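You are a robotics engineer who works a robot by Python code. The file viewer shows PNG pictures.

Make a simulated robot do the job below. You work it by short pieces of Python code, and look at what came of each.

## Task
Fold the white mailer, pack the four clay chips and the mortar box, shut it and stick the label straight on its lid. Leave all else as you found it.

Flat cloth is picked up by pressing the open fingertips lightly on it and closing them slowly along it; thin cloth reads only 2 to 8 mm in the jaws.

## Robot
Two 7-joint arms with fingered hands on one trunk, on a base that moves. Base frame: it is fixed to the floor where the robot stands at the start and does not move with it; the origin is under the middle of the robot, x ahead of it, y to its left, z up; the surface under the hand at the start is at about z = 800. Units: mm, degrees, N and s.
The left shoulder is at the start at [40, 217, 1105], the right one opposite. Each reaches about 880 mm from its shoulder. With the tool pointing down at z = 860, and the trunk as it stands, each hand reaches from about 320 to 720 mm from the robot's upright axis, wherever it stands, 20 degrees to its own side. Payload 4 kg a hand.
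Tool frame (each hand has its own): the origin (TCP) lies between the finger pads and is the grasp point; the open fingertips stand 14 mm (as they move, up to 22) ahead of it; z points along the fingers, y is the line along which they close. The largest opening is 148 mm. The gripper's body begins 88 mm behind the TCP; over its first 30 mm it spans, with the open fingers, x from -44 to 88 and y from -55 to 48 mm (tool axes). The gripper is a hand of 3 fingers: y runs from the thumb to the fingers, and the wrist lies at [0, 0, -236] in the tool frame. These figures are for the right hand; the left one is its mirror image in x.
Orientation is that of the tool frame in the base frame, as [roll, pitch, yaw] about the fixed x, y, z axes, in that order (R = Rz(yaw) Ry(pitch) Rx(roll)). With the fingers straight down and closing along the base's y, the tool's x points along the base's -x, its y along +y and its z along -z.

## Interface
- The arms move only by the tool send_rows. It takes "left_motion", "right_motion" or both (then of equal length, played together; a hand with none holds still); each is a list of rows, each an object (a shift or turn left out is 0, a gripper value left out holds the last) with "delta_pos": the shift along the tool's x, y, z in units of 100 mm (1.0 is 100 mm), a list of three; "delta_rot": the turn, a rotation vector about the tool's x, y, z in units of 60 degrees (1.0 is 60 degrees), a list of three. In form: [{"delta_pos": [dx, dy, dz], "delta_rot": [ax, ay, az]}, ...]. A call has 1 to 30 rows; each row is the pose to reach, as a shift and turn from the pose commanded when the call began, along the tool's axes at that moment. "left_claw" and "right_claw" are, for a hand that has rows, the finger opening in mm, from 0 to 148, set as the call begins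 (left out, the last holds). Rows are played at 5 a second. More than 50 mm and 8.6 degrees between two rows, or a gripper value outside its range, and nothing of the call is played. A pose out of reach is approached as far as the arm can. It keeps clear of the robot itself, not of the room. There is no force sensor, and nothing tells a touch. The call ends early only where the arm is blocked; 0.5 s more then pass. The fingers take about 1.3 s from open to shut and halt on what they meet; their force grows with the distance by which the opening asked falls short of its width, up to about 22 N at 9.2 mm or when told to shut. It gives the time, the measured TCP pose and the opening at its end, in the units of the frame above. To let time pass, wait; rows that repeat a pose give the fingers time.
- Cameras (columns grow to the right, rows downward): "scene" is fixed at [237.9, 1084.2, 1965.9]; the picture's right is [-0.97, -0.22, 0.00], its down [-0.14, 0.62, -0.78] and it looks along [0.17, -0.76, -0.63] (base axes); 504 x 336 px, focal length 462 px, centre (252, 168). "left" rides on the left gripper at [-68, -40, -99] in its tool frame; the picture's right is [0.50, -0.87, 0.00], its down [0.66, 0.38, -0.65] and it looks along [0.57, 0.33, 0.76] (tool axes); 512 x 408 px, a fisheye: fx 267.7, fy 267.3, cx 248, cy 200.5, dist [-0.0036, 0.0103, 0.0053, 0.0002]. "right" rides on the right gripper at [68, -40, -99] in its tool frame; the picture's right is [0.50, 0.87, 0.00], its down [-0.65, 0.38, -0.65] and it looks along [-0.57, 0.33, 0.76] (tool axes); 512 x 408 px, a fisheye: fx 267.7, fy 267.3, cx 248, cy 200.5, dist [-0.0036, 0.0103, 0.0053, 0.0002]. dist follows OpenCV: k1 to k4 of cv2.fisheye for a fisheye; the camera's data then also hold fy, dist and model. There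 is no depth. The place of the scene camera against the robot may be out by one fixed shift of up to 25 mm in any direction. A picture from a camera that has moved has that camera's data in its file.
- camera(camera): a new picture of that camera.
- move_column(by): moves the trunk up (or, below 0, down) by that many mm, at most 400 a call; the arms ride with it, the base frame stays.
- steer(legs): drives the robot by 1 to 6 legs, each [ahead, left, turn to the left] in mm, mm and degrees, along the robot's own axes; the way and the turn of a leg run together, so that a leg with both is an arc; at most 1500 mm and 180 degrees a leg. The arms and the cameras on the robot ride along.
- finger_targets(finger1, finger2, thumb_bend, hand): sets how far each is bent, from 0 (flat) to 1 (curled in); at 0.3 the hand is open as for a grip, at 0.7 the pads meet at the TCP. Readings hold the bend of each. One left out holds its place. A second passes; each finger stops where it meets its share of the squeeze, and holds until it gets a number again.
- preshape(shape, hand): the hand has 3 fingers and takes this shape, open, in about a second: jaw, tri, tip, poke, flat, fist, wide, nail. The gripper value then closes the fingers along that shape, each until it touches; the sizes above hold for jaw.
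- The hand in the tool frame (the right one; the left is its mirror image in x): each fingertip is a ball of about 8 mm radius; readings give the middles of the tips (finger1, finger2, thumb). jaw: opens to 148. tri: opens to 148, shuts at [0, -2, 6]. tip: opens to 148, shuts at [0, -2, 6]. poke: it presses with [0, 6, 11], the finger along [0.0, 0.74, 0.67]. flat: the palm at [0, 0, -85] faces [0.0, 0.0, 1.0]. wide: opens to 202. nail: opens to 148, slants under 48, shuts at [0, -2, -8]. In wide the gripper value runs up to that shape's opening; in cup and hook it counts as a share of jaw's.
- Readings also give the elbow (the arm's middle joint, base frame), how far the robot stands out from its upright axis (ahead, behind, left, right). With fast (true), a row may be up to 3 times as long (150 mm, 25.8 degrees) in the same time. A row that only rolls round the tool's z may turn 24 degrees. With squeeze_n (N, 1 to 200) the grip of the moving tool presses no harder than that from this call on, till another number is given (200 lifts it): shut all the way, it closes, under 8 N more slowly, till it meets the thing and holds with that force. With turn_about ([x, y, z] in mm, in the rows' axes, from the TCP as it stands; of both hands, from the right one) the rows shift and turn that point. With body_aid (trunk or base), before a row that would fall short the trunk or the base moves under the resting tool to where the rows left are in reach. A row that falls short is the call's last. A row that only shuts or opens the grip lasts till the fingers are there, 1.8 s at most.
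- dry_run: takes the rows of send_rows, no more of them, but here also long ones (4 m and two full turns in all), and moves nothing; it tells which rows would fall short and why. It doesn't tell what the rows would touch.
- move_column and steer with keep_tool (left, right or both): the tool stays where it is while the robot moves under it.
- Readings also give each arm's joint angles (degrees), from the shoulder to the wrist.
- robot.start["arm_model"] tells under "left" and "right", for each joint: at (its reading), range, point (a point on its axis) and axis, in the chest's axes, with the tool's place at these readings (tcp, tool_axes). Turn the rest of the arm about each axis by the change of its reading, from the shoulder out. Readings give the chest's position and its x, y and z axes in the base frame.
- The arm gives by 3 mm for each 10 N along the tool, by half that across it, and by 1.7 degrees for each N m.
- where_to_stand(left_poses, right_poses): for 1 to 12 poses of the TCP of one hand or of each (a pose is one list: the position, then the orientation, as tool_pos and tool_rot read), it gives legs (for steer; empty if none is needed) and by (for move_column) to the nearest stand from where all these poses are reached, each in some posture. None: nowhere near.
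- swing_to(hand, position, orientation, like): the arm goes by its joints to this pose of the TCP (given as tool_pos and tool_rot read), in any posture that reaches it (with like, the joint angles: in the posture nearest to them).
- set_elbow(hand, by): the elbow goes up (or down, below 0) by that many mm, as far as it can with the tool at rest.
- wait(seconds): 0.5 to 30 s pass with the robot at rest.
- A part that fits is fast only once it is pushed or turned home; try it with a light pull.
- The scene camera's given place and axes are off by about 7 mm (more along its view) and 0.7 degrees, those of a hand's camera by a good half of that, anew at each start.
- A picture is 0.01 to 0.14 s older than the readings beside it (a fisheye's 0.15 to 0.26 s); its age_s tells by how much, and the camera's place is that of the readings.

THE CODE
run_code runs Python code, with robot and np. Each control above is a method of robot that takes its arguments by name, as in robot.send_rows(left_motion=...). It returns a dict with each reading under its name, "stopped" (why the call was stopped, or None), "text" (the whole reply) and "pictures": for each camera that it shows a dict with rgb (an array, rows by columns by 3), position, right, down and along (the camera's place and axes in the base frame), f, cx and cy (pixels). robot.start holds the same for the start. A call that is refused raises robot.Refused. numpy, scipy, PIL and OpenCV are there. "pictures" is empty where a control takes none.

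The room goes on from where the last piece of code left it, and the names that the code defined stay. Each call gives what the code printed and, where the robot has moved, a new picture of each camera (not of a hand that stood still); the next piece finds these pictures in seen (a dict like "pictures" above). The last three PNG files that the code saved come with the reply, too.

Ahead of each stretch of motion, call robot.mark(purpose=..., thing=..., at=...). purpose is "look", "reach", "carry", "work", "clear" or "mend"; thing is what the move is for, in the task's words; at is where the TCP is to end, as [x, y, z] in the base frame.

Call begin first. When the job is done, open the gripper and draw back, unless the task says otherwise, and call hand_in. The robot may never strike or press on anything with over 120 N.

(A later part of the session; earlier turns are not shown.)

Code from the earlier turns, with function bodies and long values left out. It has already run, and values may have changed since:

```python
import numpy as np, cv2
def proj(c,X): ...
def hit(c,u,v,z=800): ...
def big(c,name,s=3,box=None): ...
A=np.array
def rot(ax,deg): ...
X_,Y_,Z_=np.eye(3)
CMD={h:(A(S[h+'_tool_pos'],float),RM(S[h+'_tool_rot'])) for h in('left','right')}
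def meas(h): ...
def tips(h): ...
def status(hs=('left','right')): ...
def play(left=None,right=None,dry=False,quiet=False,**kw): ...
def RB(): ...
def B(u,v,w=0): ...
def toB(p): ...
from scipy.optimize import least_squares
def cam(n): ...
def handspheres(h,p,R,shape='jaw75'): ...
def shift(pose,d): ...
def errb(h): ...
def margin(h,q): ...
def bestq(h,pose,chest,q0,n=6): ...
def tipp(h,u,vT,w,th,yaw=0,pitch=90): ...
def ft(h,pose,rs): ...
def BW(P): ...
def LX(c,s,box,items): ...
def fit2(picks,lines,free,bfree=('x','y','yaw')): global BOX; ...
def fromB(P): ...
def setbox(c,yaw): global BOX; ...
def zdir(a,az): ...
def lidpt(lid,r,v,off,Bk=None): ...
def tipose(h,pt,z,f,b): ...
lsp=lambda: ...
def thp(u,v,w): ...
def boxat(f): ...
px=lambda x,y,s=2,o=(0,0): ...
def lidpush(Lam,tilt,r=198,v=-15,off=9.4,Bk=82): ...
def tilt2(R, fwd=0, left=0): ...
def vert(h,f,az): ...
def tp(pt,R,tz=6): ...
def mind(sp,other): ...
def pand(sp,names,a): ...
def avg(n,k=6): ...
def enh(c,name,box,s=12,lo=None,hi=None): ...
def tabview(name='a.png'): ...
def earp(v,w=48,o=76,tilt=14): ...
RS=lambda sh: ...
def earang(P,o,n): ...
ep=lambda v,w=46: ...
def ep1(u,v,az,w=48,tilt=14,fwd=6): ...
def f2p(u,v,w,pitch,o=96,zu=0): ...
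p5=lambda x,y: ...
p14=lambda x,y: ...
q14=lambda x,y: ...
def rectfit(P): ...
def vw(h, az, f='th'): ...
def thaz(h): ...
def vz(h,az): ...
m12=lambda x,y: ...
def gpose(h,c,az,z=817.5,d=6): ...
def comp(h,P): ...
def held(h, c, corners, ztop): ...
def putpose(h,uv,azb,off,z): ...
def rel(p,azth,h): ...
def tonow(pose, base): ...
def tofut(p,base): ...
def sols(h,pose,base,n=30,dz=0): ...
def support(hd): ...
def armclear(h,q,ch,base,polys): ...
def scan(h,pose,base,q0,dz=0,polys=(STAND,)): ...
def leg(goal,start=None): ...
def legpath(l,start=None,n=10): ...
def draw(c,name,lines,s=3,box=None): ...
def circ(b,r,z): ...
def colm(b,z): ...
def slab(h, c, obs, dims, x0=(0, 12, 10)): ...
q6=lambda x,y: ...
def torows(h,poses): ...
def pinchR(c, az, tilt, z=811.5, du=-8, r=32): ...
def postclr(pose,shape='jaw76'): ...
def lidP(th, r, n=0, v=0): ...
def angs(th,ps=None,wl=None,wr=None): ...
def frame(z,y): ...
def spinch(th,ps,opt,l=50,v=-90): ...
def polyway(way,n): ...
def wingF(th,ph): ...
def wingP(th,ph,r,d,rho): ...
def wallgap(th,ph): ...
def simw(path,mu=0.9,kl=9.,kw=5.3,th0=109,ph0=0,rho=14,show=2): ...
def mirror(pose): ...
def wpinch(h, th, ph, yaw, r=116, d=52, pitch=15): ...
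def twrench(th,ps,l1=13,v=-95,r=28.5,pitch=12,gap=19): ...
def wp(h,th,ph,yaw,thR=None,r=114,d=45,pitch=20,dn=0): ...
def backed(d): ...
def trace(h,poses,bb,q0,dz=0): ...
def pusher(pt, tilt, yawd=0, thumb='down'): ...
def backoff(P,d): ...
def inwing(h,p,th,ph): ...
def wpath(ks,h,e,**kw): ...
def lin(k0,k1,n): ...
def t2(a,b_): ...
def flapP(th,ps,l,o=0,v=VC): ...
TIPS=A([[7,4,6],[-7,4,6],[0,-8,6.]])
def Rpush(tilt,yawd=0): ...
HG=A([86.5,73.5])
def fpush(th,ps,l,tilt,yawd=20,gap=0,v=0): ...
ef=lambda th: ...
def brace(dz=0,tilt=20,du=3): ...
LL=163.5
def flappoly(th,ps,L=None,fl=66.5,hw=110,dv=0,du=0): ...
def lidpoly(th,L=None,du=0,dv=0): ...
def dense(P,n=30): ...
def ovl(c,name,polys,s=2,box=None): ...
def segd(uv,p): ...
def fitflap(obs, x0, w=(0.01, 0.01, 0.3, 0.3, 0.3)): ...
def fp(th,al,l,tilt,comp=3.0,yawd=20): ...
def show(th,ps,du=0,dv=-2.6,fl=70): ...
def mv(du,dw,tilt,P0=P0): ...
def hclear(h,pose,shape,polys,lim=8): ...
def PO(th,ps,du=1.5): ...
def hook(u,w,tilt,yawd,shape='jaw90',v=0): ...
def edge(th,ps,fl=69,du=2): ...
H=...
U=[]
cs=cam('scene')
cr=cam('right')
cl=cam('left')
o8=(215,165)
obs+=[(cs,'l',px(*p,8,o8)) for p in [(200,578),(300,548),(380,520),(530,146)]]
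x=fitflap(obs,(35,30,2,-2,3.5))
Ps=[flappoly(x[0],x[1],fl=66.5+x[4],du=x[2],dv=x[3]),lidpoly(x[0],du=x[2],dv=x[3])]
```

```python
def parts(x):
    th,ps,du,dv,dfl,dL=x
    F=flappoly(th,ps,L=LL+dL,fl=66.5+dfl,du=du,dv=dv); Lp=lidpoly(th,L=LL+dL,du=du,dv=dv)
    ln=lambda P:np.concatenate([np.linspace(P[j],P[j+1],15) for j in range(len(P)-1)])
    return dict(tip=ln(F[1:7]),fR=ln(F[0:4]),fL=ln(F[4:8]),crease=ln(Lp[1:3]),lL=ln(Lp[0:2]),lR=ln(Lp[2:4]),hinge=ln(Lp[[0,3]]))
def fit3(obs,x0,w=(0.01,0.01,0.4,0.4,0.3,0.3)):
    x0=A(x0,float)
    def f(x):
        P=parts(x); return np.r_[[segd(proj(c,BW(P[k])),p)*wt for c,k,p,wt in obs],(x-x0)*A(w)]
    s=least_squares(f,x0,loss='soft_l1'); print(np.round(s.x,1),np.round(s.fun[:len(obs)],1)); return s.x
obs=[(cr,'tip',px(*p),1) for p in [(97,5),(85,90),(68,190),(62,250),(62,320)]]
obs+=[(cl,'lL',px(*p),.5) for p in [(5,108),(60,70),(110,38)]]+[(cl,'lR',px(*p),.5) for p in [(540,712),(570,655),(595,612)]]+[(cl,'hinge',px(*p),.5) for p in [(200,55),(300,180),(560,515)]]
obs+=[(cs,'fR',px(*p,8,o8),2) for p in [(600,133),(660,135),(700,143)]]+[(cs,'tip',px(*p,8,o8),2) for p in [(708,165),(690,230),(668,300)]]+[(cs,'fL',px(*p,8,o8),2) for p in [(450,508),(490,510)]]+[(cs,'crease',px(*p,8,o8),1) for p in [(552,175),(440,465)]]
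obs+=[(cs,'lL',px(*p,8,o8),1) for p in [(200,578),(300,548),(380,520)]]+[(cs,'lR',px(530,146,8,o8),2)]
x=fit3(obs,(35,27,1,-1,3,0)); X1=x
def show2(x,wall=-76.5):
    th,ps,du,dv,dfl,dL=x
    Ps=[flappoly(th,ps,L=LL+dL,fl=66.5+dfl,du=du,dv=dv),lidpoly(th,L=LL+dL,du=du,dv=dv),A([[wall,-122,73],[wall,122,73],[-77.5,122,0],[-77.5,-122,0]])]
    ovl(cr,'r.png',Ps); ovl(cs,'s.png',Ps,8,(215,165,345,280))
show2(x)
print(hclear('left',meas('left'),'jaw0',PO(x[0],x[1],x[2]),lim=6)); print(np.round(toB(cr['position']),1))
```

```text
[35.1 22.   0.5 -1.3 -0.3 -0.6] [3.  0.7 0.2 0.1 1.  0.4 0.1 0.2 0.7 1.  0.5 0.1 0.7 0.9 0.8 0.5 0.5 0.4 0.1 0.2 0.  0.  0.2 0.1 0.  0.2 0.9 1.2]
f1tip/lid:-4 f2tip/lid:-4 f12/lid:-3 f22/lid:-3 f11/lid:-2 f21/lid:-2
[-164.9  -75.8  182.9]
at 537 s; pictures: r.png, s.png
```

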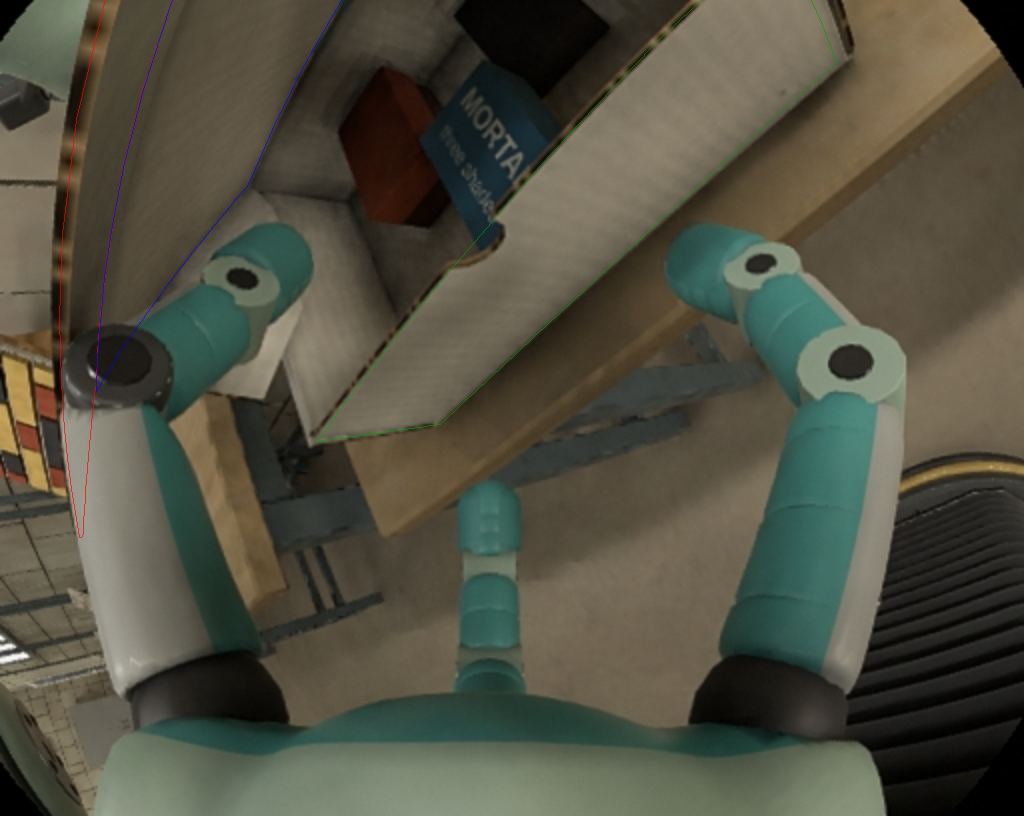

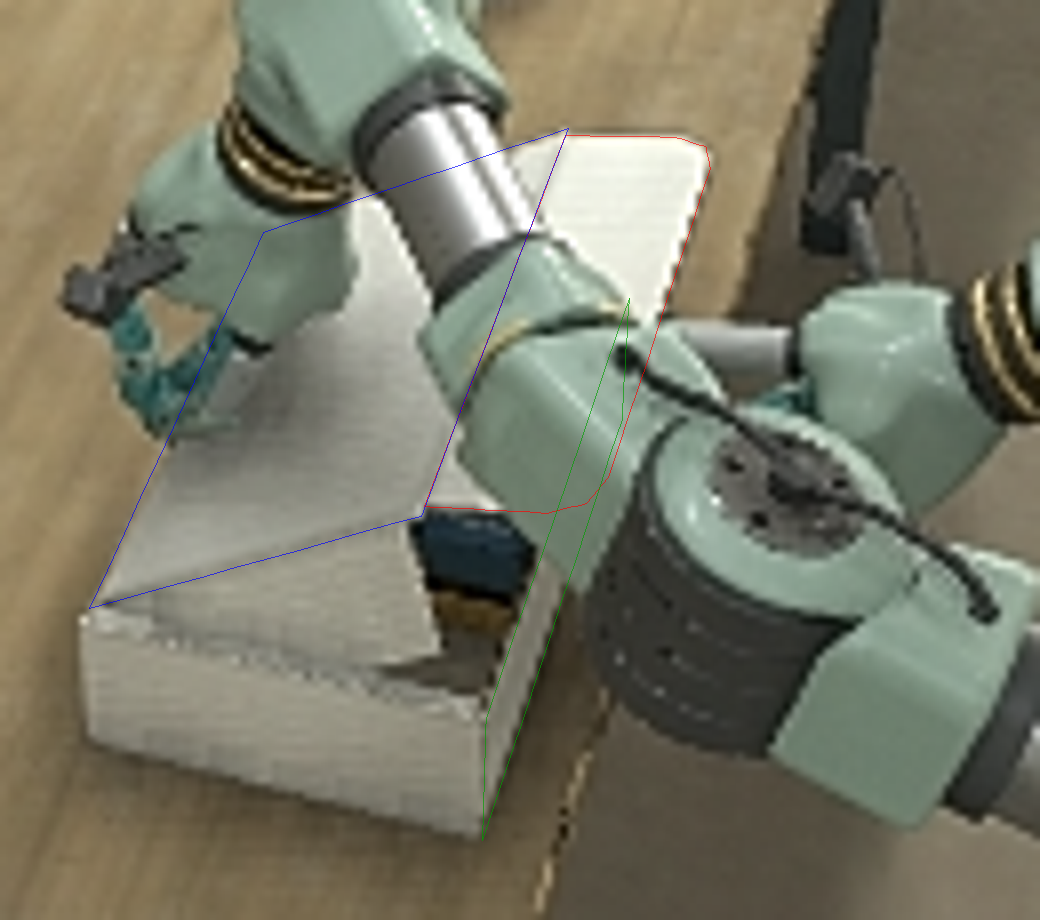

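```python
HG[0]=87.2
eR=A([1.5,1.5,-0.5])
def fq(th,ps,tilt,gap=0,dl=0,yawd=15):
    al=ps-th; l=48-9*np.radians((al+13)-(tilt-30))+dl
    return shift(fpush(th,ps,l,tilt,yawd,gap),-eR)
def tp(u,w,tilt,yawd=15): return (B(u,0,w),Rpush(tilt,yawd))
APP=[tp(-134,98,52,11),tp(-150,120,50,12),tp(-158,150,46,13),tp(-156,182,42,14),tp(-143,206,37,15),tp(-122,214,33,15),tp(-101,206,30,15),fq(35,22,30,gap=5)]
KK=[(35,22,30),(30,29,31),(26,36,33),(23,44,36),(22.5,53,39),(23.5,62,42),(25,71,45),(26,80,48),(26.3,89,51),(26.5,98,53),(26.5,106,53),(23,107,53),(20,107,53)]
oth=handspheres('left',*meas('left'),'jaw0')
def dl(P,sh): return min((round(np.linalg.norm(c-c2)-r-r2),m,m2) for m,c,r in handspheres('right',*P,sh) for m2,c2,r2 in oth)
def PO(th,ps,du=0): return dict(flap=flappoly(th,ps,fl=66.5,du=du),lid=lidpoly(th,du=du),F=[[-76.5,-122,73],[-76.5,122,73],[-77.5,122,0],[-77.5,-122,0]])
for P,sh in zip(APP,['jaw96','jaw90','jaw80','jaw66','jaw50','jaw36','jaw20','jaw8']): print(np.round(toB(P[0]),1),sh,hclear('right',P,sh,PO(35,22)),dl(P,sh))
for k in KK:
    P=fq(*k); print(k,np.round(toB(P[0]),1),hclear('right',shift(P,eR),'jaw0',PO(k[0],k[1]),5),dl(P,'jaw0'),np.round(edge(k[0],k[1],66.5,0),1))
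play(right=APP+[fq(*k) for k in KK],dry=True);
```

```text
[-134.    0.   98.] jaw96 th1/flap:5 (100, 'thtip', 'palm')
[-150.    0.  120.] jaw90 th2/flap:5 th1/flap:6 (113, 'thtip', 'palm')
[-158.   -0.  150.] jaw80 thtip/flap:1 th2/flap:3 (114, 'th1', 'wrist')
[-156.    0.  182.] jaw66  (96, 'th1', 'wrist')
[-143.    0.  206.] jaw50  (73, 'th1', 'wrist')
[-122.    0.  214.] jaw36  (50, 'th1', 'wrist')
[-101.   -0.  206.] jaw20 f2tip/flap:5 f1tip/flap:7 f22/flap:7 (37, 'th1', 'wrist')
[-95.1  -2.8 201.4] jaw8 f2tip/flap:4 f22/flap:5 f1tip/flap:5 f12/flap:7 (35, 'th1', 'wrist')
(35, 22, 30) [-96.3  -2.8 196.6] f2tip/flap:0 f1tip/flap:1 f22/flap:1 f12/flap:3 (39, 'th1', 'wrist') [-111.5  182.2]
(30, 29, 31) [-106.5   -2.9  173.6] f2tip/flap:0 f1tip/flap:0 f22/flap:2 f12/flap:2 (58, 'th1', 'wrist') [-120.9  156.4]
(26, 36, 33) [-112.2   -2.9  154. ] f1tip/flap:0 f2tip/flap:1 f12/flap:3 f22/flap:4 (75, 'th1', 'wrist') [-125.2  133.6]
(23, 44, 36) [-114.6   -2.9  137.1] f1tip/flap:0 f2tip/flap:2 f12/flap:3 thtip/flap:4 f22/flap:5 (89, 'th1', 'wrist') [-125.4  113.6]
(22.5, 53, 39) [-113.    -3.   128.3] f1tip/flap:0 f2tip/flap:2 f12/flap:3 thtip/flap:3 (94, 'th1', 'body') [-121.2  102.3]
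(23.5, 62, 42) [-109.2   -3.   125.1] f1tip/flap:0 thtip/flap:2 f2tip/flap:3 f12/flap:3 (93, 'th1', 'body') [-114.8   97.3]
(25, 71, 45) [-104.3   -3.1  124. ] f1tip/flap:0 thtip/flap:2 f2tip/flap:3 f12/flap:3 (92, 'th1', 'body') [-107.2   94.8]
(26, 80, 48) [-99.   -3.1 121.9] f1tip/flap:0 thtip/flap:1 f12/flap:3 f2tip/flap:3 th2/flap:4 (90, 'th1', 'body') [-98.8  91.4]
(26.3, 89, 51) [-94.2  -3.1 118.6] thtip/flap:0 f1tip/flap:1 th2/flap:3 f12/flap:4 f2tip/flap:4 (87, 'th1', 'palm') [-89.9  86.8]
(26.5, 98, 53) [-89.4  -3.2 116.3] thtip/flap:0 f1tip/flap:2 th2/flap:2 (84, 'th1', 'palm') [-80.2  83.4]
(26.5, 106, 53) [-85.1  -3.2 114.7] thtip/flap:0 th2/flap:2 f1tip/flap:4 (80, 'th1', 'palm') [-71.2  81.1]
(23, 107, 53) [-86.9  -3.2 105. ] thtip/flap:0 th2/flap:1 f1tip/flap:4 (83, 'th1', 'palm') [-70.3  71.2]
(20, 107, 53) [-88.4  -3.2  96.8] thtip/flap:0 th2/flap:1 th1/flap:4 th1/lid:4 f1tip/flap:5 (87, 'th1', 'palm') [-69.9  63. ]
every row is in reach
right fingertips at the last pose, as now bent (base frame): [[345.0, -13.0, 870.0], [327.0, 82.0, 870.0], [385.0, 43.0, 936.0]]
at 537 s; pictures: scene
```

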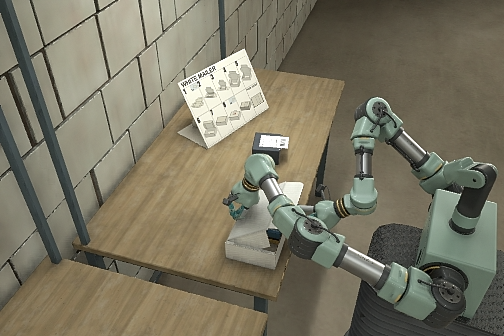

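```python
APP=[tp(-140,93,52,11),tp(-163,113,50,12),tp(-172,146,46,13),tp(-167,182,42,14),tp(-150,208,37,15),tp(-126,217,33,15),tp(-104,211,30,15),fq(35,22,30,gap=6),fq(35,22,30,gap=1)]
print(hclear('right',meas('right'),'jaw96',PO(35,22)))
for P,sh in zip(APP,['jaw96','jaw96','jaw90','jaw80','jaw66','jaw50','jaw36','jaw20','jaw8']): print(np.round(toB(P[0]),1),sh,hclear('right',P,sh,PO(35,22)),dl(P,sh))
Rp=APP+[fq(32.5,25.5,30.5)]+[fq(*k) for k in KK[1:6]]
robot.mark(purpose='work',thing='tuck flap of the mailer',at=[float(x) for x in Rp[-1][0]])
play(right=Rp,right_claw=0); status(['left'])
cs=cam('scene'); cr=cam('right')
show2((23.5,62,0,-1.3,0,0))
for h in ('right',): print(h,np.round([toB(t) for t in tips(h)],1))
```

```text
th1/flap:2
[-140.   -0.   93.] jaw96  (107, 'thtip', 'palm')
[-163.    0.  113.] jaw96  (125, 'thtip', 'palm')
[-172.    0.  146.] jaw90  (126, 'th1', 'wrist')
[-167.   -0.  182.] jaw80  (105, 'th1', 'wrist')
[-150.    0.  208.] jaw66  (76, 'th1', 'wrist')
[-126.    0.  217.] jaw50  (49, 'th1', 'wrist')
[-104.   -0.  211.] jaw36  (34, 'th1', 'wrist')
[-94.9  -2.8 202.4] jaw20 f2tip/flap:3 f22/flap:4 f1tip/flap:4 f12/flap:6 (32, 'th1', 'wrist')
[-96.   -2.8 197.5] jaw8 f2tip/flap:-0 f22/flap:1 f1tip/flap:1 f12/flap:3 (37, 'th1', 'wrist')
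["right joints allow a turn about the tool's z of: [140.0, -290.0]"]
right pos [327.2  38.6 924.1] err [ 0.5  2.9 -1. ] angerr 0.0 open 0.8 bend [0.68, 0.69, 0.7] q [129.9, 17.1, -111.1, 123.1, -126.5, 70.0, 74.8] elb [102.4, -241.5, 1203.7]
left pos [526.8  23.6 885. ] err [ 1.6 -0.3  0.7] angerr 0.4 open 0.0 bend [0.71, 0.71, 0.7] q [104.1, 3.8, -93.7, 50.2, -124.9, 101.6, 21.1] elb [266.7, 244.2, 1072.0]
right [[-106.5   -9.9  115.9]
 [-111.1    9.7  115.4]
 [-101.3    2.   123.8]]
at 541 s; pictures: scene, right, r.png, s.png
```

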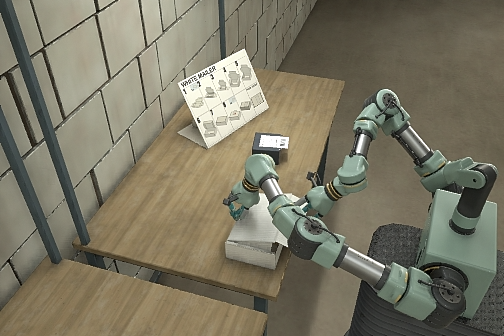

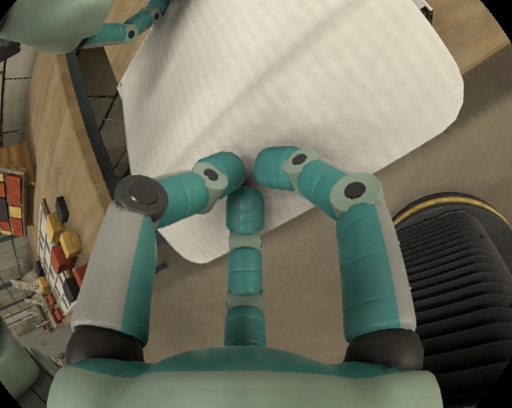

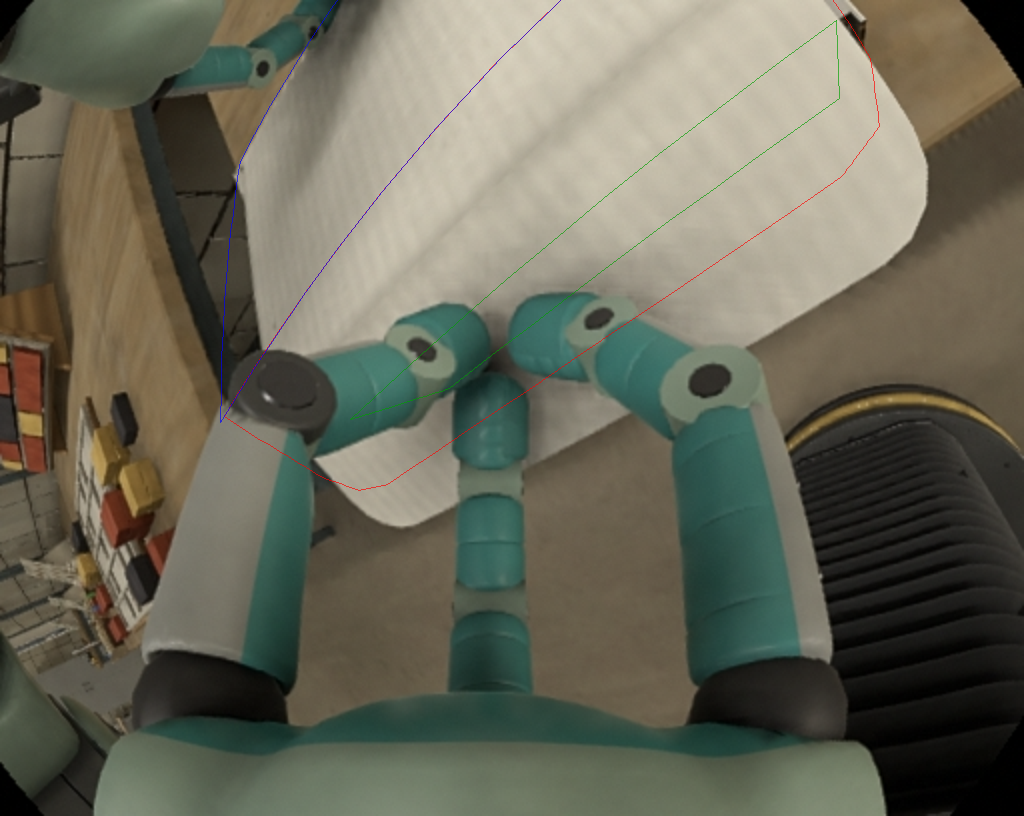

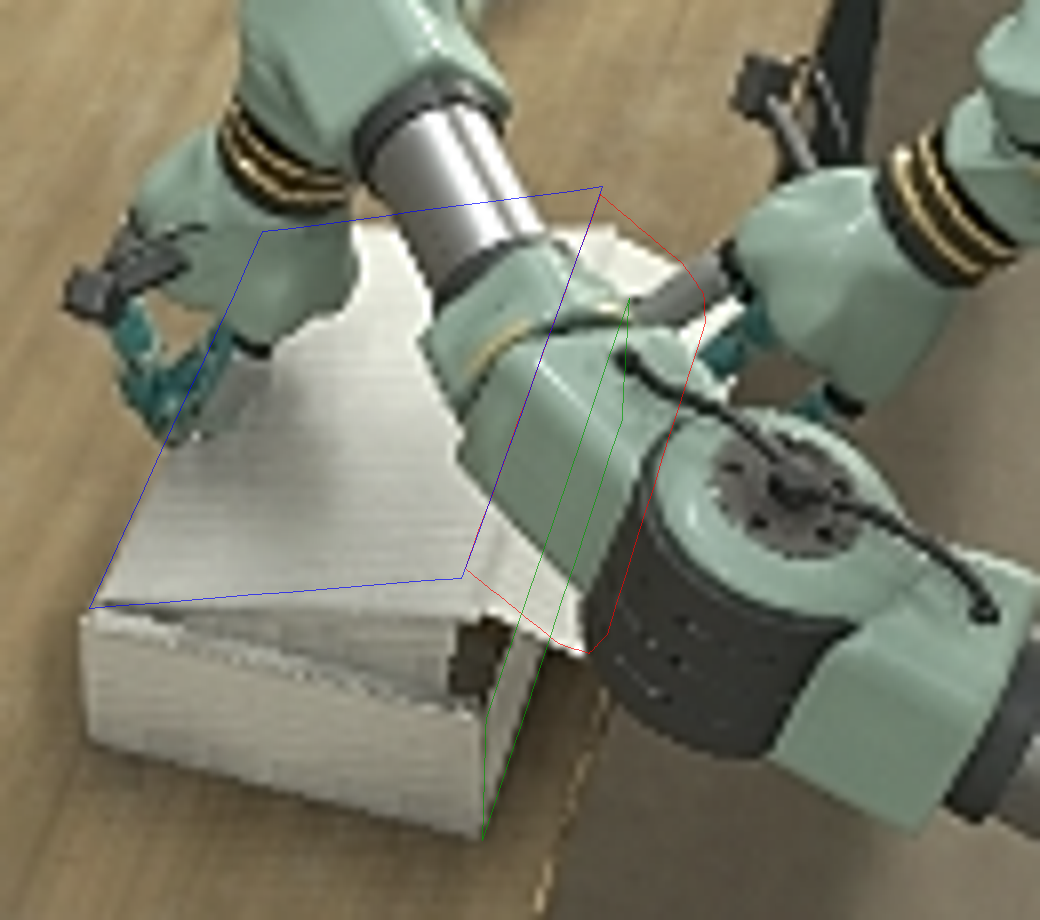

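```python
obs=[(cr,'tip',px(*p),1) for p in [(528,466),(630,414),(748,346),(820,303),(885,264),(450,510),(405,526),(365,512)]]
obs+=[(cr,'fR',px(*p),1) for p in [(826,3),(870,62),(912,125),(926,165)]]+[(cr,'fL',px(*p),1) for p in [(322,468),(345,495)]]
obs+=[(cr,'lL',px(*p),1) for p in [(262,345),(252,270),(245,215)]]+[(cr,'hinge',px(*p),1) for p in [(265,125),(300,65)]]
obs+=[(cs,'fR',px(*p,8,o8),2) for p in [(630,238),(670,258)]]+[(cs,'fL',px(*p,8,o8),2) for p in [(510,625),(560,650)]]+[(cs,'crease',px(*p,8,o8),1) for p in [(492,570),(502,540)]]
obs+=[(cs,'lL',px(*p,8,o8),2) for p in [(250,608),(350,613),(440,618)]]+[(cs,'lR',px(*p,8,o8),2) for p in [(375,225),(580,227)]]
x=fit3(obs,(15,33,0,-1.3,0,0)); show2(x)
def ltips(x):
    th,ps,du,dv,dfl,dL=x; t=np.radians(th); a=np.radians(ps-th); C=A([HG[0]+du-(LL+dL)*np.cos(t),HG[1]+(LL+dL)*np.sin(t)])
    for q in tips('right'):
        d=toB(q)[[0,2]]-C; print('l %.1f off %.1f'%(d@[-np.cos(a),-np.sin(a)],d@[-np.sin(a),np.cos(a)]))
    print('crease',np.round(C,1),'tip',np.round(C+(66.5+dfl)*A([-np.cos(a),-np.sin(a)]),1))
ltips(x)
```

```text
[15.8 35.5 -3.1 -1.7  2.4 -2.8] [2.  0.1 0.1 0.5 1.2 0.8 1.1 0.2 0.3 0.6 0.4 0.6 0.2 0.8 1.1 0.8 0.2 0.7 0.5 0.9 0.7 0.4 0.6 0.7 0.8 1.4 0.9 0.3 1.5 0.3]
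l 34.3 off 10.8
l 38.9 off 11.9
l 26.8 off 16.5
crease [-70.5 117.3] tip [-135.4   94.1]
at 541 s; pictures: r.png, s.png
```

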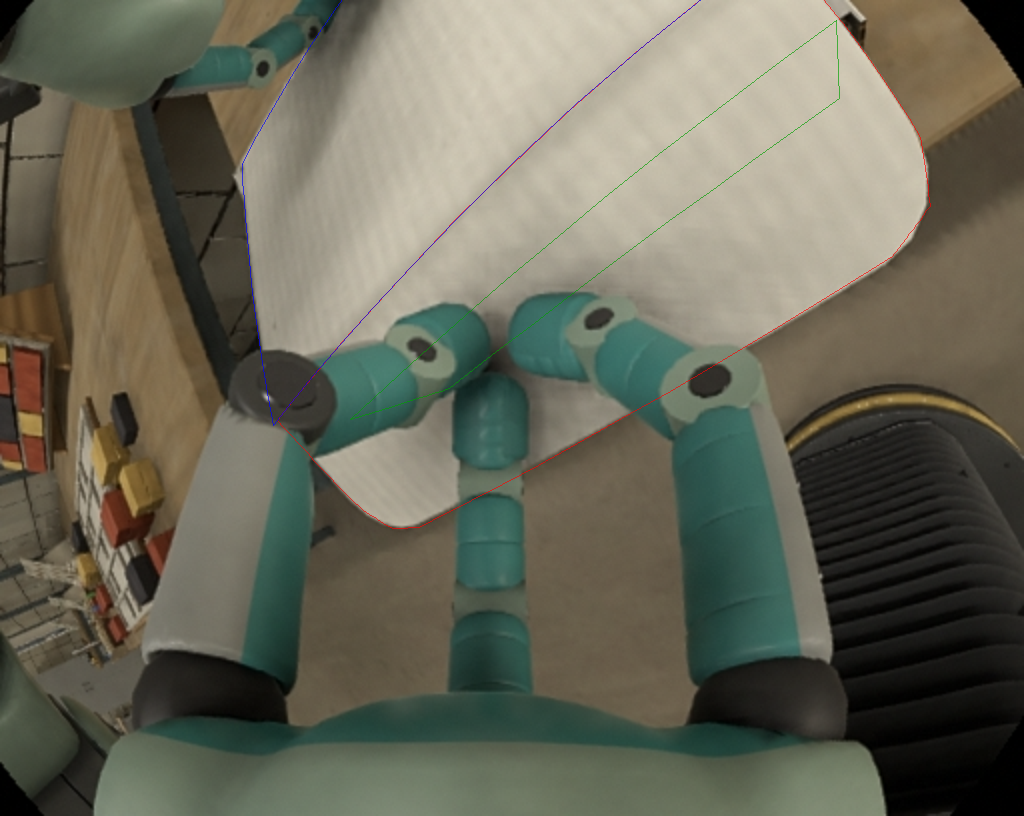

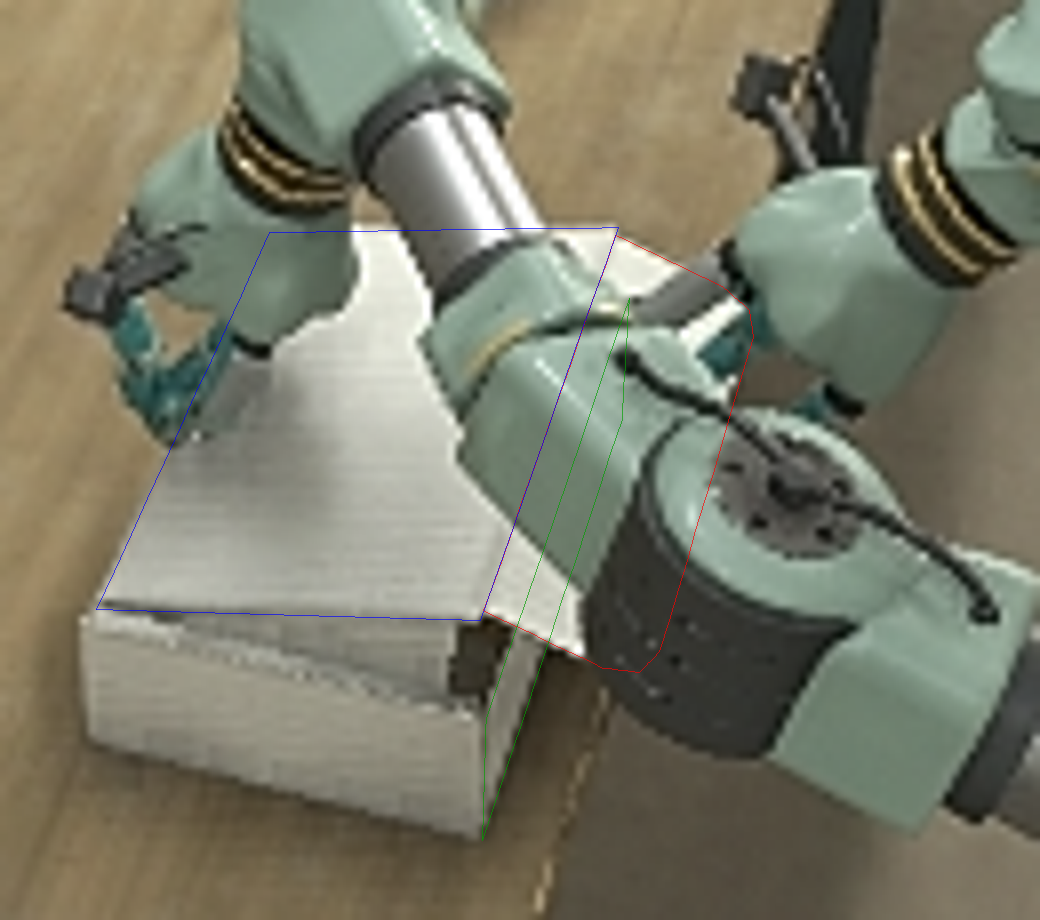

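```python
p,R=meas('right'); tt=[R.T@(q-p) for q in tips('right')]; print(np.round(tt,1)); print(np.round(TIPS,1))
e0=p-CMD['right'][0]
def fr(th,ps,tilt,yawd=15,l0=34.3,ref=(19.7,42),comp=None,sh=None,off=10.8,dw=0):
    al=ps-th; l=l0-9*np.radians((al-ref[0])-(tilt-ref[1])); R=Rpush(tilt,yawd)
    s=np.clip((ps-35)/20,0,1) if sh is None else sh
    f1=tt[0]*(1-s)+A([6.,3.5,6])*s; thb=A([0,-7.5,6.]); a=np.radians(-al); n=RB()@A([np.sin(a),0,np.cos(a)])
    extra=max(0,-(R@(thb-f1))@n)
    q=B(*flapP(th,ps,l,off+extra,0))-R@f1
    qb=toB(q); qb[1]=-1.5
    c=np.interp(ps,[35,55,62],[0,2.5,3.5]) if comp is None else comp
    return (B(*qb)-e0+RB()@A([c,0,dw]),R)
print('now',np.round(toB(CMD['right'][0]),1),np.round(toB(fr(15.5,35.2,42)[0]),1))
K2=[(14.6,40,44,15),(14,46,47,16),(14.3,52,50,17),(16,58,53,18),(18.5,64,56,19),(21.5,71,59,20),(24,80,62,20),(25.7,89,65,20),(26.3,98,67,20),(26.3,106,68,20),(23,107,68,20),(19,107,68,20)]
for k in K2:
    P=fr(*k); print(k,np.round(toB(P[0]),1),'l %.1f'%(34.3-9*np.radians((k[1]-k[0]-19.7)-(k[2]-42))),hclear('right',shift(P,e0),'jaw0',PO(k[0],k[1]),3))
play(right=[fr(*k) for k in K2],dry=True);
```

```text
[[ 10.1   5.6   6. ]
 [-10.    5.5   6.7]
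 [ -0.1  -5.7   5.5]]
[[ 7.  4.  6.]
 [-7.  4.  6.]
 [ 0. -8.  6.]]
now [-109.2   -3.   125.1] [-109.    -4.4  125. ]
(14.6, 40, 44, 15) [-108.6   -4.4  118.9] l 33.7 f1tip/flap:2
(14, 46, 47, 16) [-107.6   -4.4  113. ] l 33.2 f1tip/flap:1 f2tip/flap:3
(14.3, 52, 50, 17) [-105.8   -4.4  110.2] l 32.7 f1tip/flap:0 f12/flap:2 f2tip/flap:2
(16, 58, 53, 18) [-103.1   -4.4  112.3] l 32.5 f1tip/flap:-1 f12/flap:1 f2tip/flap:2
(18.5, 64, 56, 19) [-99.9  -4.4 117.1] l 32.4 f1tip/flap:-1 f12/flap:1 f2tip/flap:2 thtip/flap:3
(21.5, 71, 59, 20) [-96.   -4.4 123. ] l 32.3 f1tip/flap:-2 f12/flap:0 f2tip/flap:2 thtip/flap:2
(24, 80, 62, 20) [-91.1  -4.4 126.7] l 31.7 f1tip/flap:-2 f12/flap:0 thtip/flap:2 f2tip/flap:2
(25.7, 89, 65, 20) [-86.3  -4.4 128.2] l 31.1 f1tip/flap:-2 f12/flap:0 thtip/flap:1 f2tip/flap:2
(26.3, 98, 67, 20) [-81.8  -4.4 127.4] l 30.1 f1tip/flap:-2 thtip/flap:-1 f12/flap:0 f2tip/flap:2 th2/flap:2
(26.3, 106, 68, 20) [-78.   -4.4 125.9] l 29.0 f1tip/flap:-2 thtip/flap:-2 f12/flap:0 th2/flap:0 f2tip/flap:2
(23, 107, 68, 20) [-80.5  -4.4 117. ] l 28.3 thtip/flap:-2 f1tip/flap:-2 th2/flap:-0 f12/flap:1
(19, 107, 68, 20) [-83.4  -4.4 106. ] l 27.7 thtip/flap:-2 f1tip/flap:-1 th2/flap:-0 f12/flap:2
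right hand would fall short: row 8, 9, 10, 11, 12 (row 8: joint 5 at its end (1 is at the shoulder); short by 7.0 mm and 4.0 degrees; another posture of the arm reaches the last pose; with body_aid the robot looks for a place from which the rows are in reach)
right fingertips at the last pose, as now bent (base frame): [[359.0, 26.0, 898.0], [355.0, 44.0, 898.0], [361.0, 37.0, 909.0]]
at 541 s; pictures: scene
```

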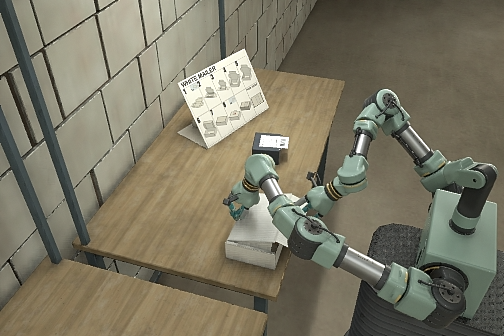

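```python
for yw,tm in ((5,66),(12,64),(28,66),(20,61),(12,61)):
    K3=[(th,ps,min(t,tm),15+(yw-15)*min(1,(i+1)/6)) for i,(th,ps,t,y) in enumerate(K2)]
    r=robot.dry_run(right_motion=torows('right',[fr(*k) for k in K3])); print(yw,tm,r['text'].split('\n')[0][:200])
print([(j['range']) for j in robot.start['arm_model']['right']['joints']] if 'joints' in robot.start['arm_model']['right'] else robot.start['arm_model']['right'].keys())
```

```text
5 66 right hand would fall short: row 12 (row 12: joint 5 at its end (1 is at the shoulder); short by 10.0 mm and 0.0 degrees; another posture of the arm reaches the last pose; with body_aid the robot look
12 64 right hand would fall short: row 11, 12 (row 11: joint 5 at its end (1 is at the shoulder); short by 11.0 mm and 1.0 degrees; another posture of the arm reaches the last pose; with body_aid the robot 
28 66 right hand would fall short: row 8, 9, 10, 11, 12 (row 8: joint 5 at its end (1 is at the shoulder); short by 5.0 mm and 3.0 degrees; another posture of the arm reaches the last pose; with body_aid th
20 61 right hand would fall short: row 12 (row 12: joint 5 at its end (1 is at the shoulder); short by 12.0 mm and 0.0 degrees; another posture of the arm reaches the last pose; with body_aid the robot look
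12 61 every row is in reach
dict_keys(['at', 'range', 'point', 'axis', 'slides', 'tcp', 'tool_axes'])
at 541 s; pictures: scene
```

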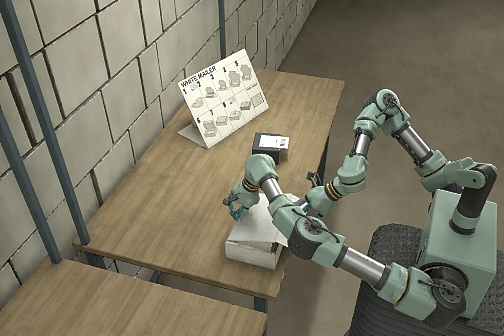

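```python
K3=[(th,ps,min(t,61),14) for th,ps,t,y in K2]
Rp=[fr(*k) for k in K3[:6]]
Lb6=shift(CMD['left'],[0,0,-1.5])
robot.mark(purpose='work',thing='tuck flap of the mailer',at=[float(x) for x in Rp[-1][0]])
play(left=[Lb6],right=Rp)
cs=cam('scene'); cr=cam('right')
show2((21.5,71,0,-1.3,0,0))
for h in ('right',): print(h,np.round([toB(t) for t in tips(h)],1))
```

```text
["left joints allow a turn about the tool's z of: [190.0, -160.0]", "right joints allow a turn about the tool's z of: [90.0, -310.0]"]
left pos [526.3  23.2 885.1] err [ 1.1 -0.7  2.3] angerr 0.4 open 0.0 bend [0.71, 0.71, 0.7] q [104.1, 3.9, -93.7, 50.4, -125.0, 101.5, 21.3] elb [266.7, 244.2, 1072.0]
right pos [342.1  34.4 922. ] err [ 1.9  1.1 -1. ] angerr 0.3 open 0.0 bend [0.71, 0.7, 0.7] q [127.3, 15.8, -116.8, 132.5, -159.7, 80.0, 93.9] elb [116.3, -235.3, 1192.8]
right [[-90.1  -7.9 115.9]
 [-91.2   2.1 115.7]
 [-87.3  -1.5 123. ]]
at 542 s; pictures: scene, right, r.png, s.png
```

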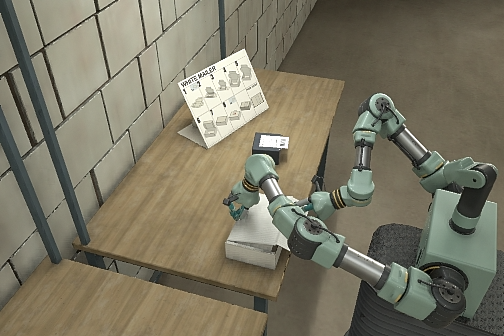

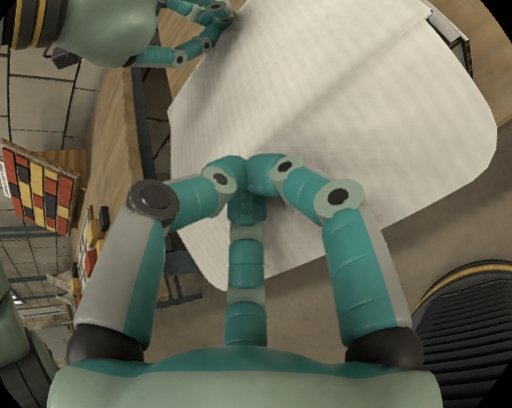

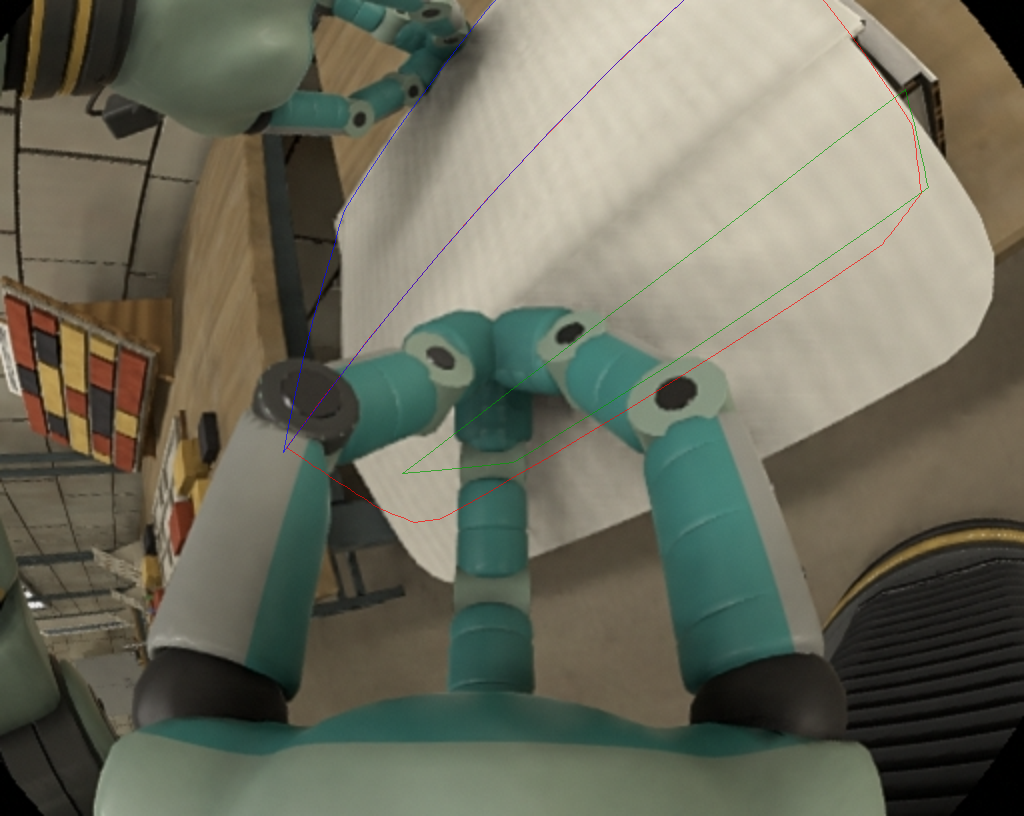

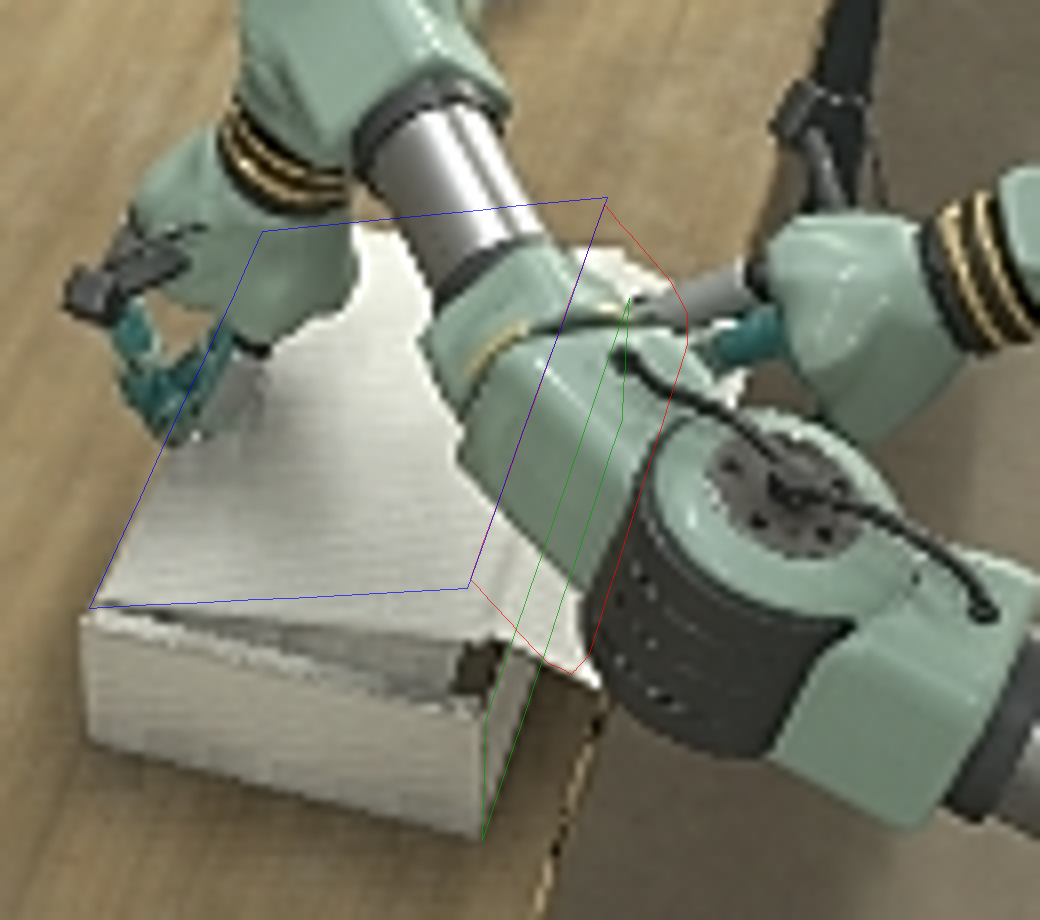

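```python
obs=[(cr,'tip',px(*p),1) for p in [(532,558),(650,511),(765,459),(860,408),(940,363),(450,581),(430,574)]]
obs+=[(cr,'fR',px(*p),1) for p in [(858,45),(900,97),(950,170),(985,225),(994,275)]]+[(cr,'fL',px(*p),1) for p in [(358,470),(385,515),(410,553)]]
obs+=[(cr,'lL',px(*p),1) for p in [(342,345),(340,280)]]+[(cr,'hinge',px(*p),1) for p in [(380,160),(410,115)]]+[(cr,'lR',px(*p),1) for p in [(840,0),(858,17)]]
obs+=[(cs,'fR',px(*p,8,o8),2) for p in [(640,260),(670,277)]]+[(cs,'fL',px(*p,8,o8),2) for p in [(520,645),(575,677)]]+[(cs,'crease',px(*p,8,o8),1) for p in [(498,600),(510,560)]]
obs+=[(cs,'lL',px(*p,8,o8),2) for p in [(250,618),(350,628),(440,637)]]+[(cs,'lR',px(*p,8,o8),2) for p in [(380,230),(595,246)]]
x=fit3(obs,(12,32,0,-1.3,0,0)); show2(x); ltips(x)
```

```text
[11.7 33.  -1.2 -2.8  1.  -0.4] [1.  0.2 0.6 0.  0.3 0.9 0.7 1.  0.3 0.8 0.5 0.2 1.1 0.  0.4 0.5 1.7 0.7 0.3 1.  0.6 0.6 0.2 0.2 1.2 0.5 0.7 0.4 0.1 0.4 1.3 0.3]
l 11.9 off 14.5
l 13.0 off 14.8
l 6.7 off 20.1
crease [-73.7 106.7] tip [-136.6   82.2]
at 542 s; pictures: r.png, s.png
```

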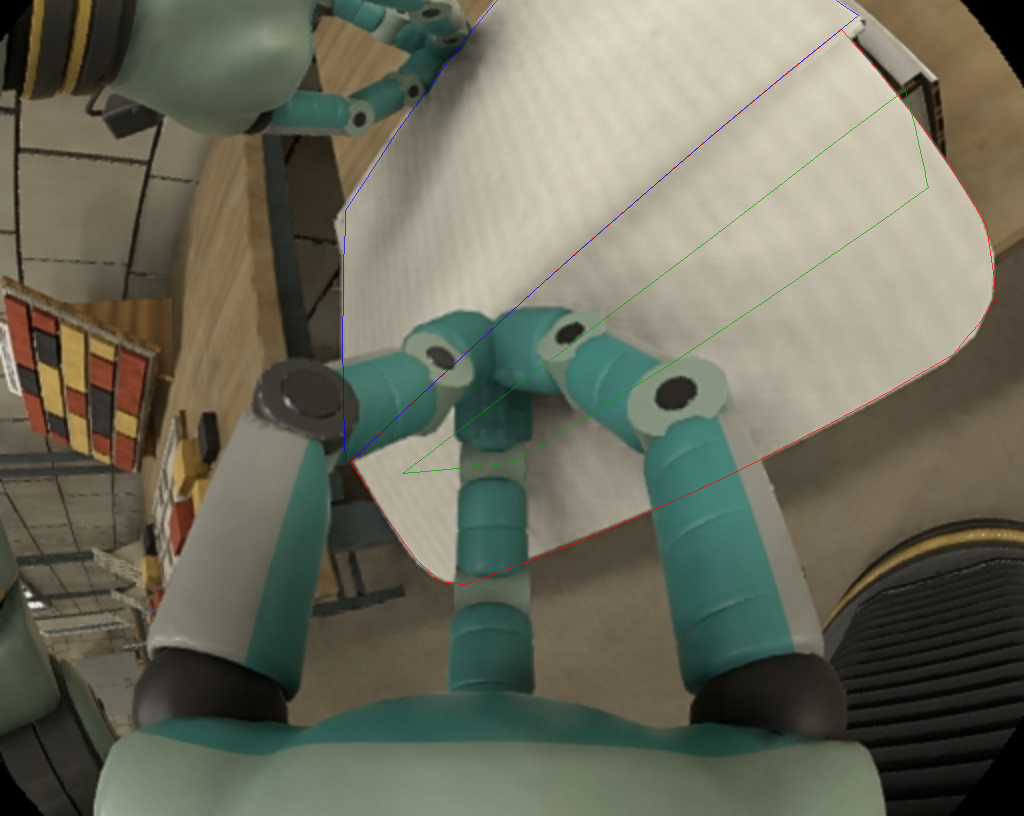

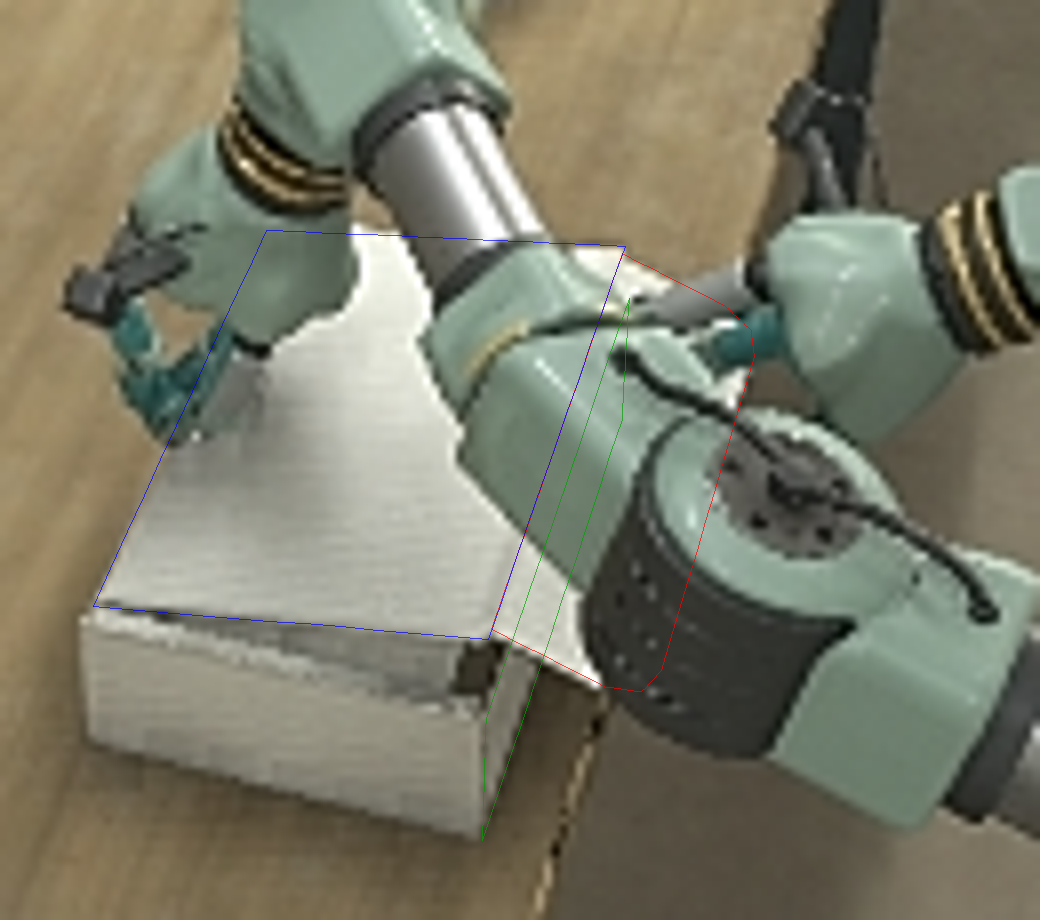

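```python
eR=A([1.7,1.3,-0.8]); DU=-0.8; FL=67.3
def Rg(t,y,ro=0): return Rpush(t,y)@rot(Z_,ro)
def tipsT(o):
    r=(o+16)/2; return A([[r*.866,r*.5,6],[-r*.866,r*.5,6],[0,-r,6.]])
def geo(th,ps):
    t=np.radians(th); a=np.radians(ps-th); C=A([HG[0]+DU-LL*np.cos(t),HG[1]+LL*np.sin(t)]); return C,A([-np.cos(a),-np.sin(a)]),A([-np.sin(a),np.cos(a)])
def rel2(R,o): return (tipsT(o)@(RB().T@R).T)
def at(uw,R,o,which=0,comp=0,v=0):
    q=rel2(R,o); vm=(q[0][1]+q[2][1])/2
    return (B(uw[0]-q[which][0]+comp,v-vm,uw[1]-q[which][2])-eR,R)
def groove(th,ps,t,y,ro=0,o=16,off=10.3,re=9,comp=0,l=None,info=False):
    R=Rg(t,y,ro); q=rel2(R,o); D=(q[2]-q[0])[[0,2]]; C,e,n=geo(th,ps)
    d=off-D@n; de=-D@e
    if l is None: l=FL+np.sqrt(max(re*re-d*d,0))-de
    if info: return dict(beta=round(np.degrees(np.arctan2(D[1],D[0]))),sep=round(np.linalg.norm(D),1),d=round(d,1),l=round(l,1),tip=np.round(C+FL*e,1),f1=np.round(C+l*e+off*n-D,1))
    return at(C+l*e+off*n,R,o,2,comp)
C,e,n=geo(11.7,33); E=C+FL*e; print('edge',E)
PRE=[at(C+26*e+14*n,Rg(53,12),4),at(C+44*e+12.5*n,Rg(48,9),10),at(C+61*e+11.5*n,Rg(43,6),16),at(E+[-10,7],Rg(41,5),16),at(E+[-13.5,-1],Rg(41,5),16),at(E+[-12,-8],Rg(44,5),16),groove(11,33,49,6)]
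G=[(11,33,49,6),(12.5,41,52,9),(15,50,54,14),(18,60,55,19),(22,72,56,24),(26,84,56,29),(29,94,56,33),(29.5,100,56,33)]
for P in PRE: print(np.round(toB(P[0]),1),hclear('right',shift(P,eR),'jaw16',PO(11.7,33,DU),4))
for g in G: print(g,groove(*g,info=True),hclear('right',shift(groove(*g),eR),'jaw16',PO(g[0],g[1],DU),4))
play(right=PRE+[groove(*g) for g in G[1:]]+[groove(27,107,54,28,l=50),groove(20,107,50,20,l=48)],dry=True);
```

```text
edge [-136.4   82.2]
[-108.2    1.5  118.7] f1tip/flap:3
[-122.7    3.1  112. ] f1tip/flap:2 f2tip/flap:4
[-136.     4.7  105.9] f1tip/flap:2 f2tip/flap:3
[-147.1    4.9   99.8] f1tip/flap:3
[-150.6    4.9   91.8] thtip/flap:3
[-149.6    4.9   84.9] thtip/flap:-3 th2/flap:2
[-146.7    4.7   85.8] thtip/flap:-2 f1tip/flap:2 th2/flap:4
(11, 33, 49, 6) {'beta': 52, 'sep': np.float64(23.0), 'd': np.float64(-1.2), 'l': np.float64(56.3), 'tip': array([-136.5,   79.5]), 'f1': array([-144.3,   75.1])} f1tip/flap:0 thtip/flap:1 f2tip/flap:3 f12/flap:3
(12.5, 41, 52, 9) {'beta': 57, 'sep': np.float64(22.6), 'd': np.float64(-0.4), 'l': np.float64(56.3), 'tip': array([-132.4,   76.8]), 'f1': array([-140.1,   72.1])} f1tip/flap:0 thtip/flap:1 f12/flap:3
(15, 50, 54, 14) {'beta': 62, 'sep': np.float64(22.0), 'd': np.float64(0.3), 'l': np.float64(56.7), 'tip': array([-126.7,   77.2]), 'f1': array([-134.2,   72.3])} f1tip/flap:0 thtip/flap:1 f12/flap:3
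(18, 60, 55, 19) {'beta': 67, 'sep': np.float64(21.4), 'd': np.float64(1.4), 'l': np.float64(56.7), 'tip': array([-119.1,   79. ]), 'f1': array([-126.6,   74.1])} f1tip/flap:0 thtip/flap:1 f12/flap:3
(22, 72, 56, 24) {'beta': 72, 'sep': np.float64(21.0), 'd': np.float64(2.6), 'l': np.float64(56.4), 'tip': array([-108.5,   83.2]), 'f1': array([-116. ,   78.3])} f1tip/flap:0 thtip/flap:1 f12/flap:2
(26, 84, 56, 29) {'beta': 76, 'sep': np.float64(20.5), 'd': np.float64(4.0), 'l': np.float64(55.8), 'tip': array([-96.2,  88.1]), 'f1': array([-103.9,   83.4])} f1tip/flap:0 thtip/flap:1 f12/flap:2
(29, 94, 56, 33) {'beta': 79, 'sep': np.float64(20.2), 'd': np.float64(5.3), 'l': np.float64(55.0), 'tip': array([-85. ,  91.8]), 'f1': array([-92.9,  87.4])} f1tip/flap:0 thtip/flap:1 f12/flap:2 th2/flap:4
(29.5, 100, 56, 33) {'beta': 79, 'sep': np.float64(20.2), 'd': np.float64(7.2), 'l': np.float64(52.8), 'tip': array([-78.4,  90.6]), 'f1': array([-86.9,  87.8])} f1tip/flap:0 thtip/flap:1 f12/flap:2 th2/flap:3
every row is in reach
right fingertips at the last pose, as now bent (base frame): [[344.0, 37.0, 867.0], [342.0, 48.0, 867.0], [349.0, 44.0, 874.0]]
at 542 s; pictures: scene
```

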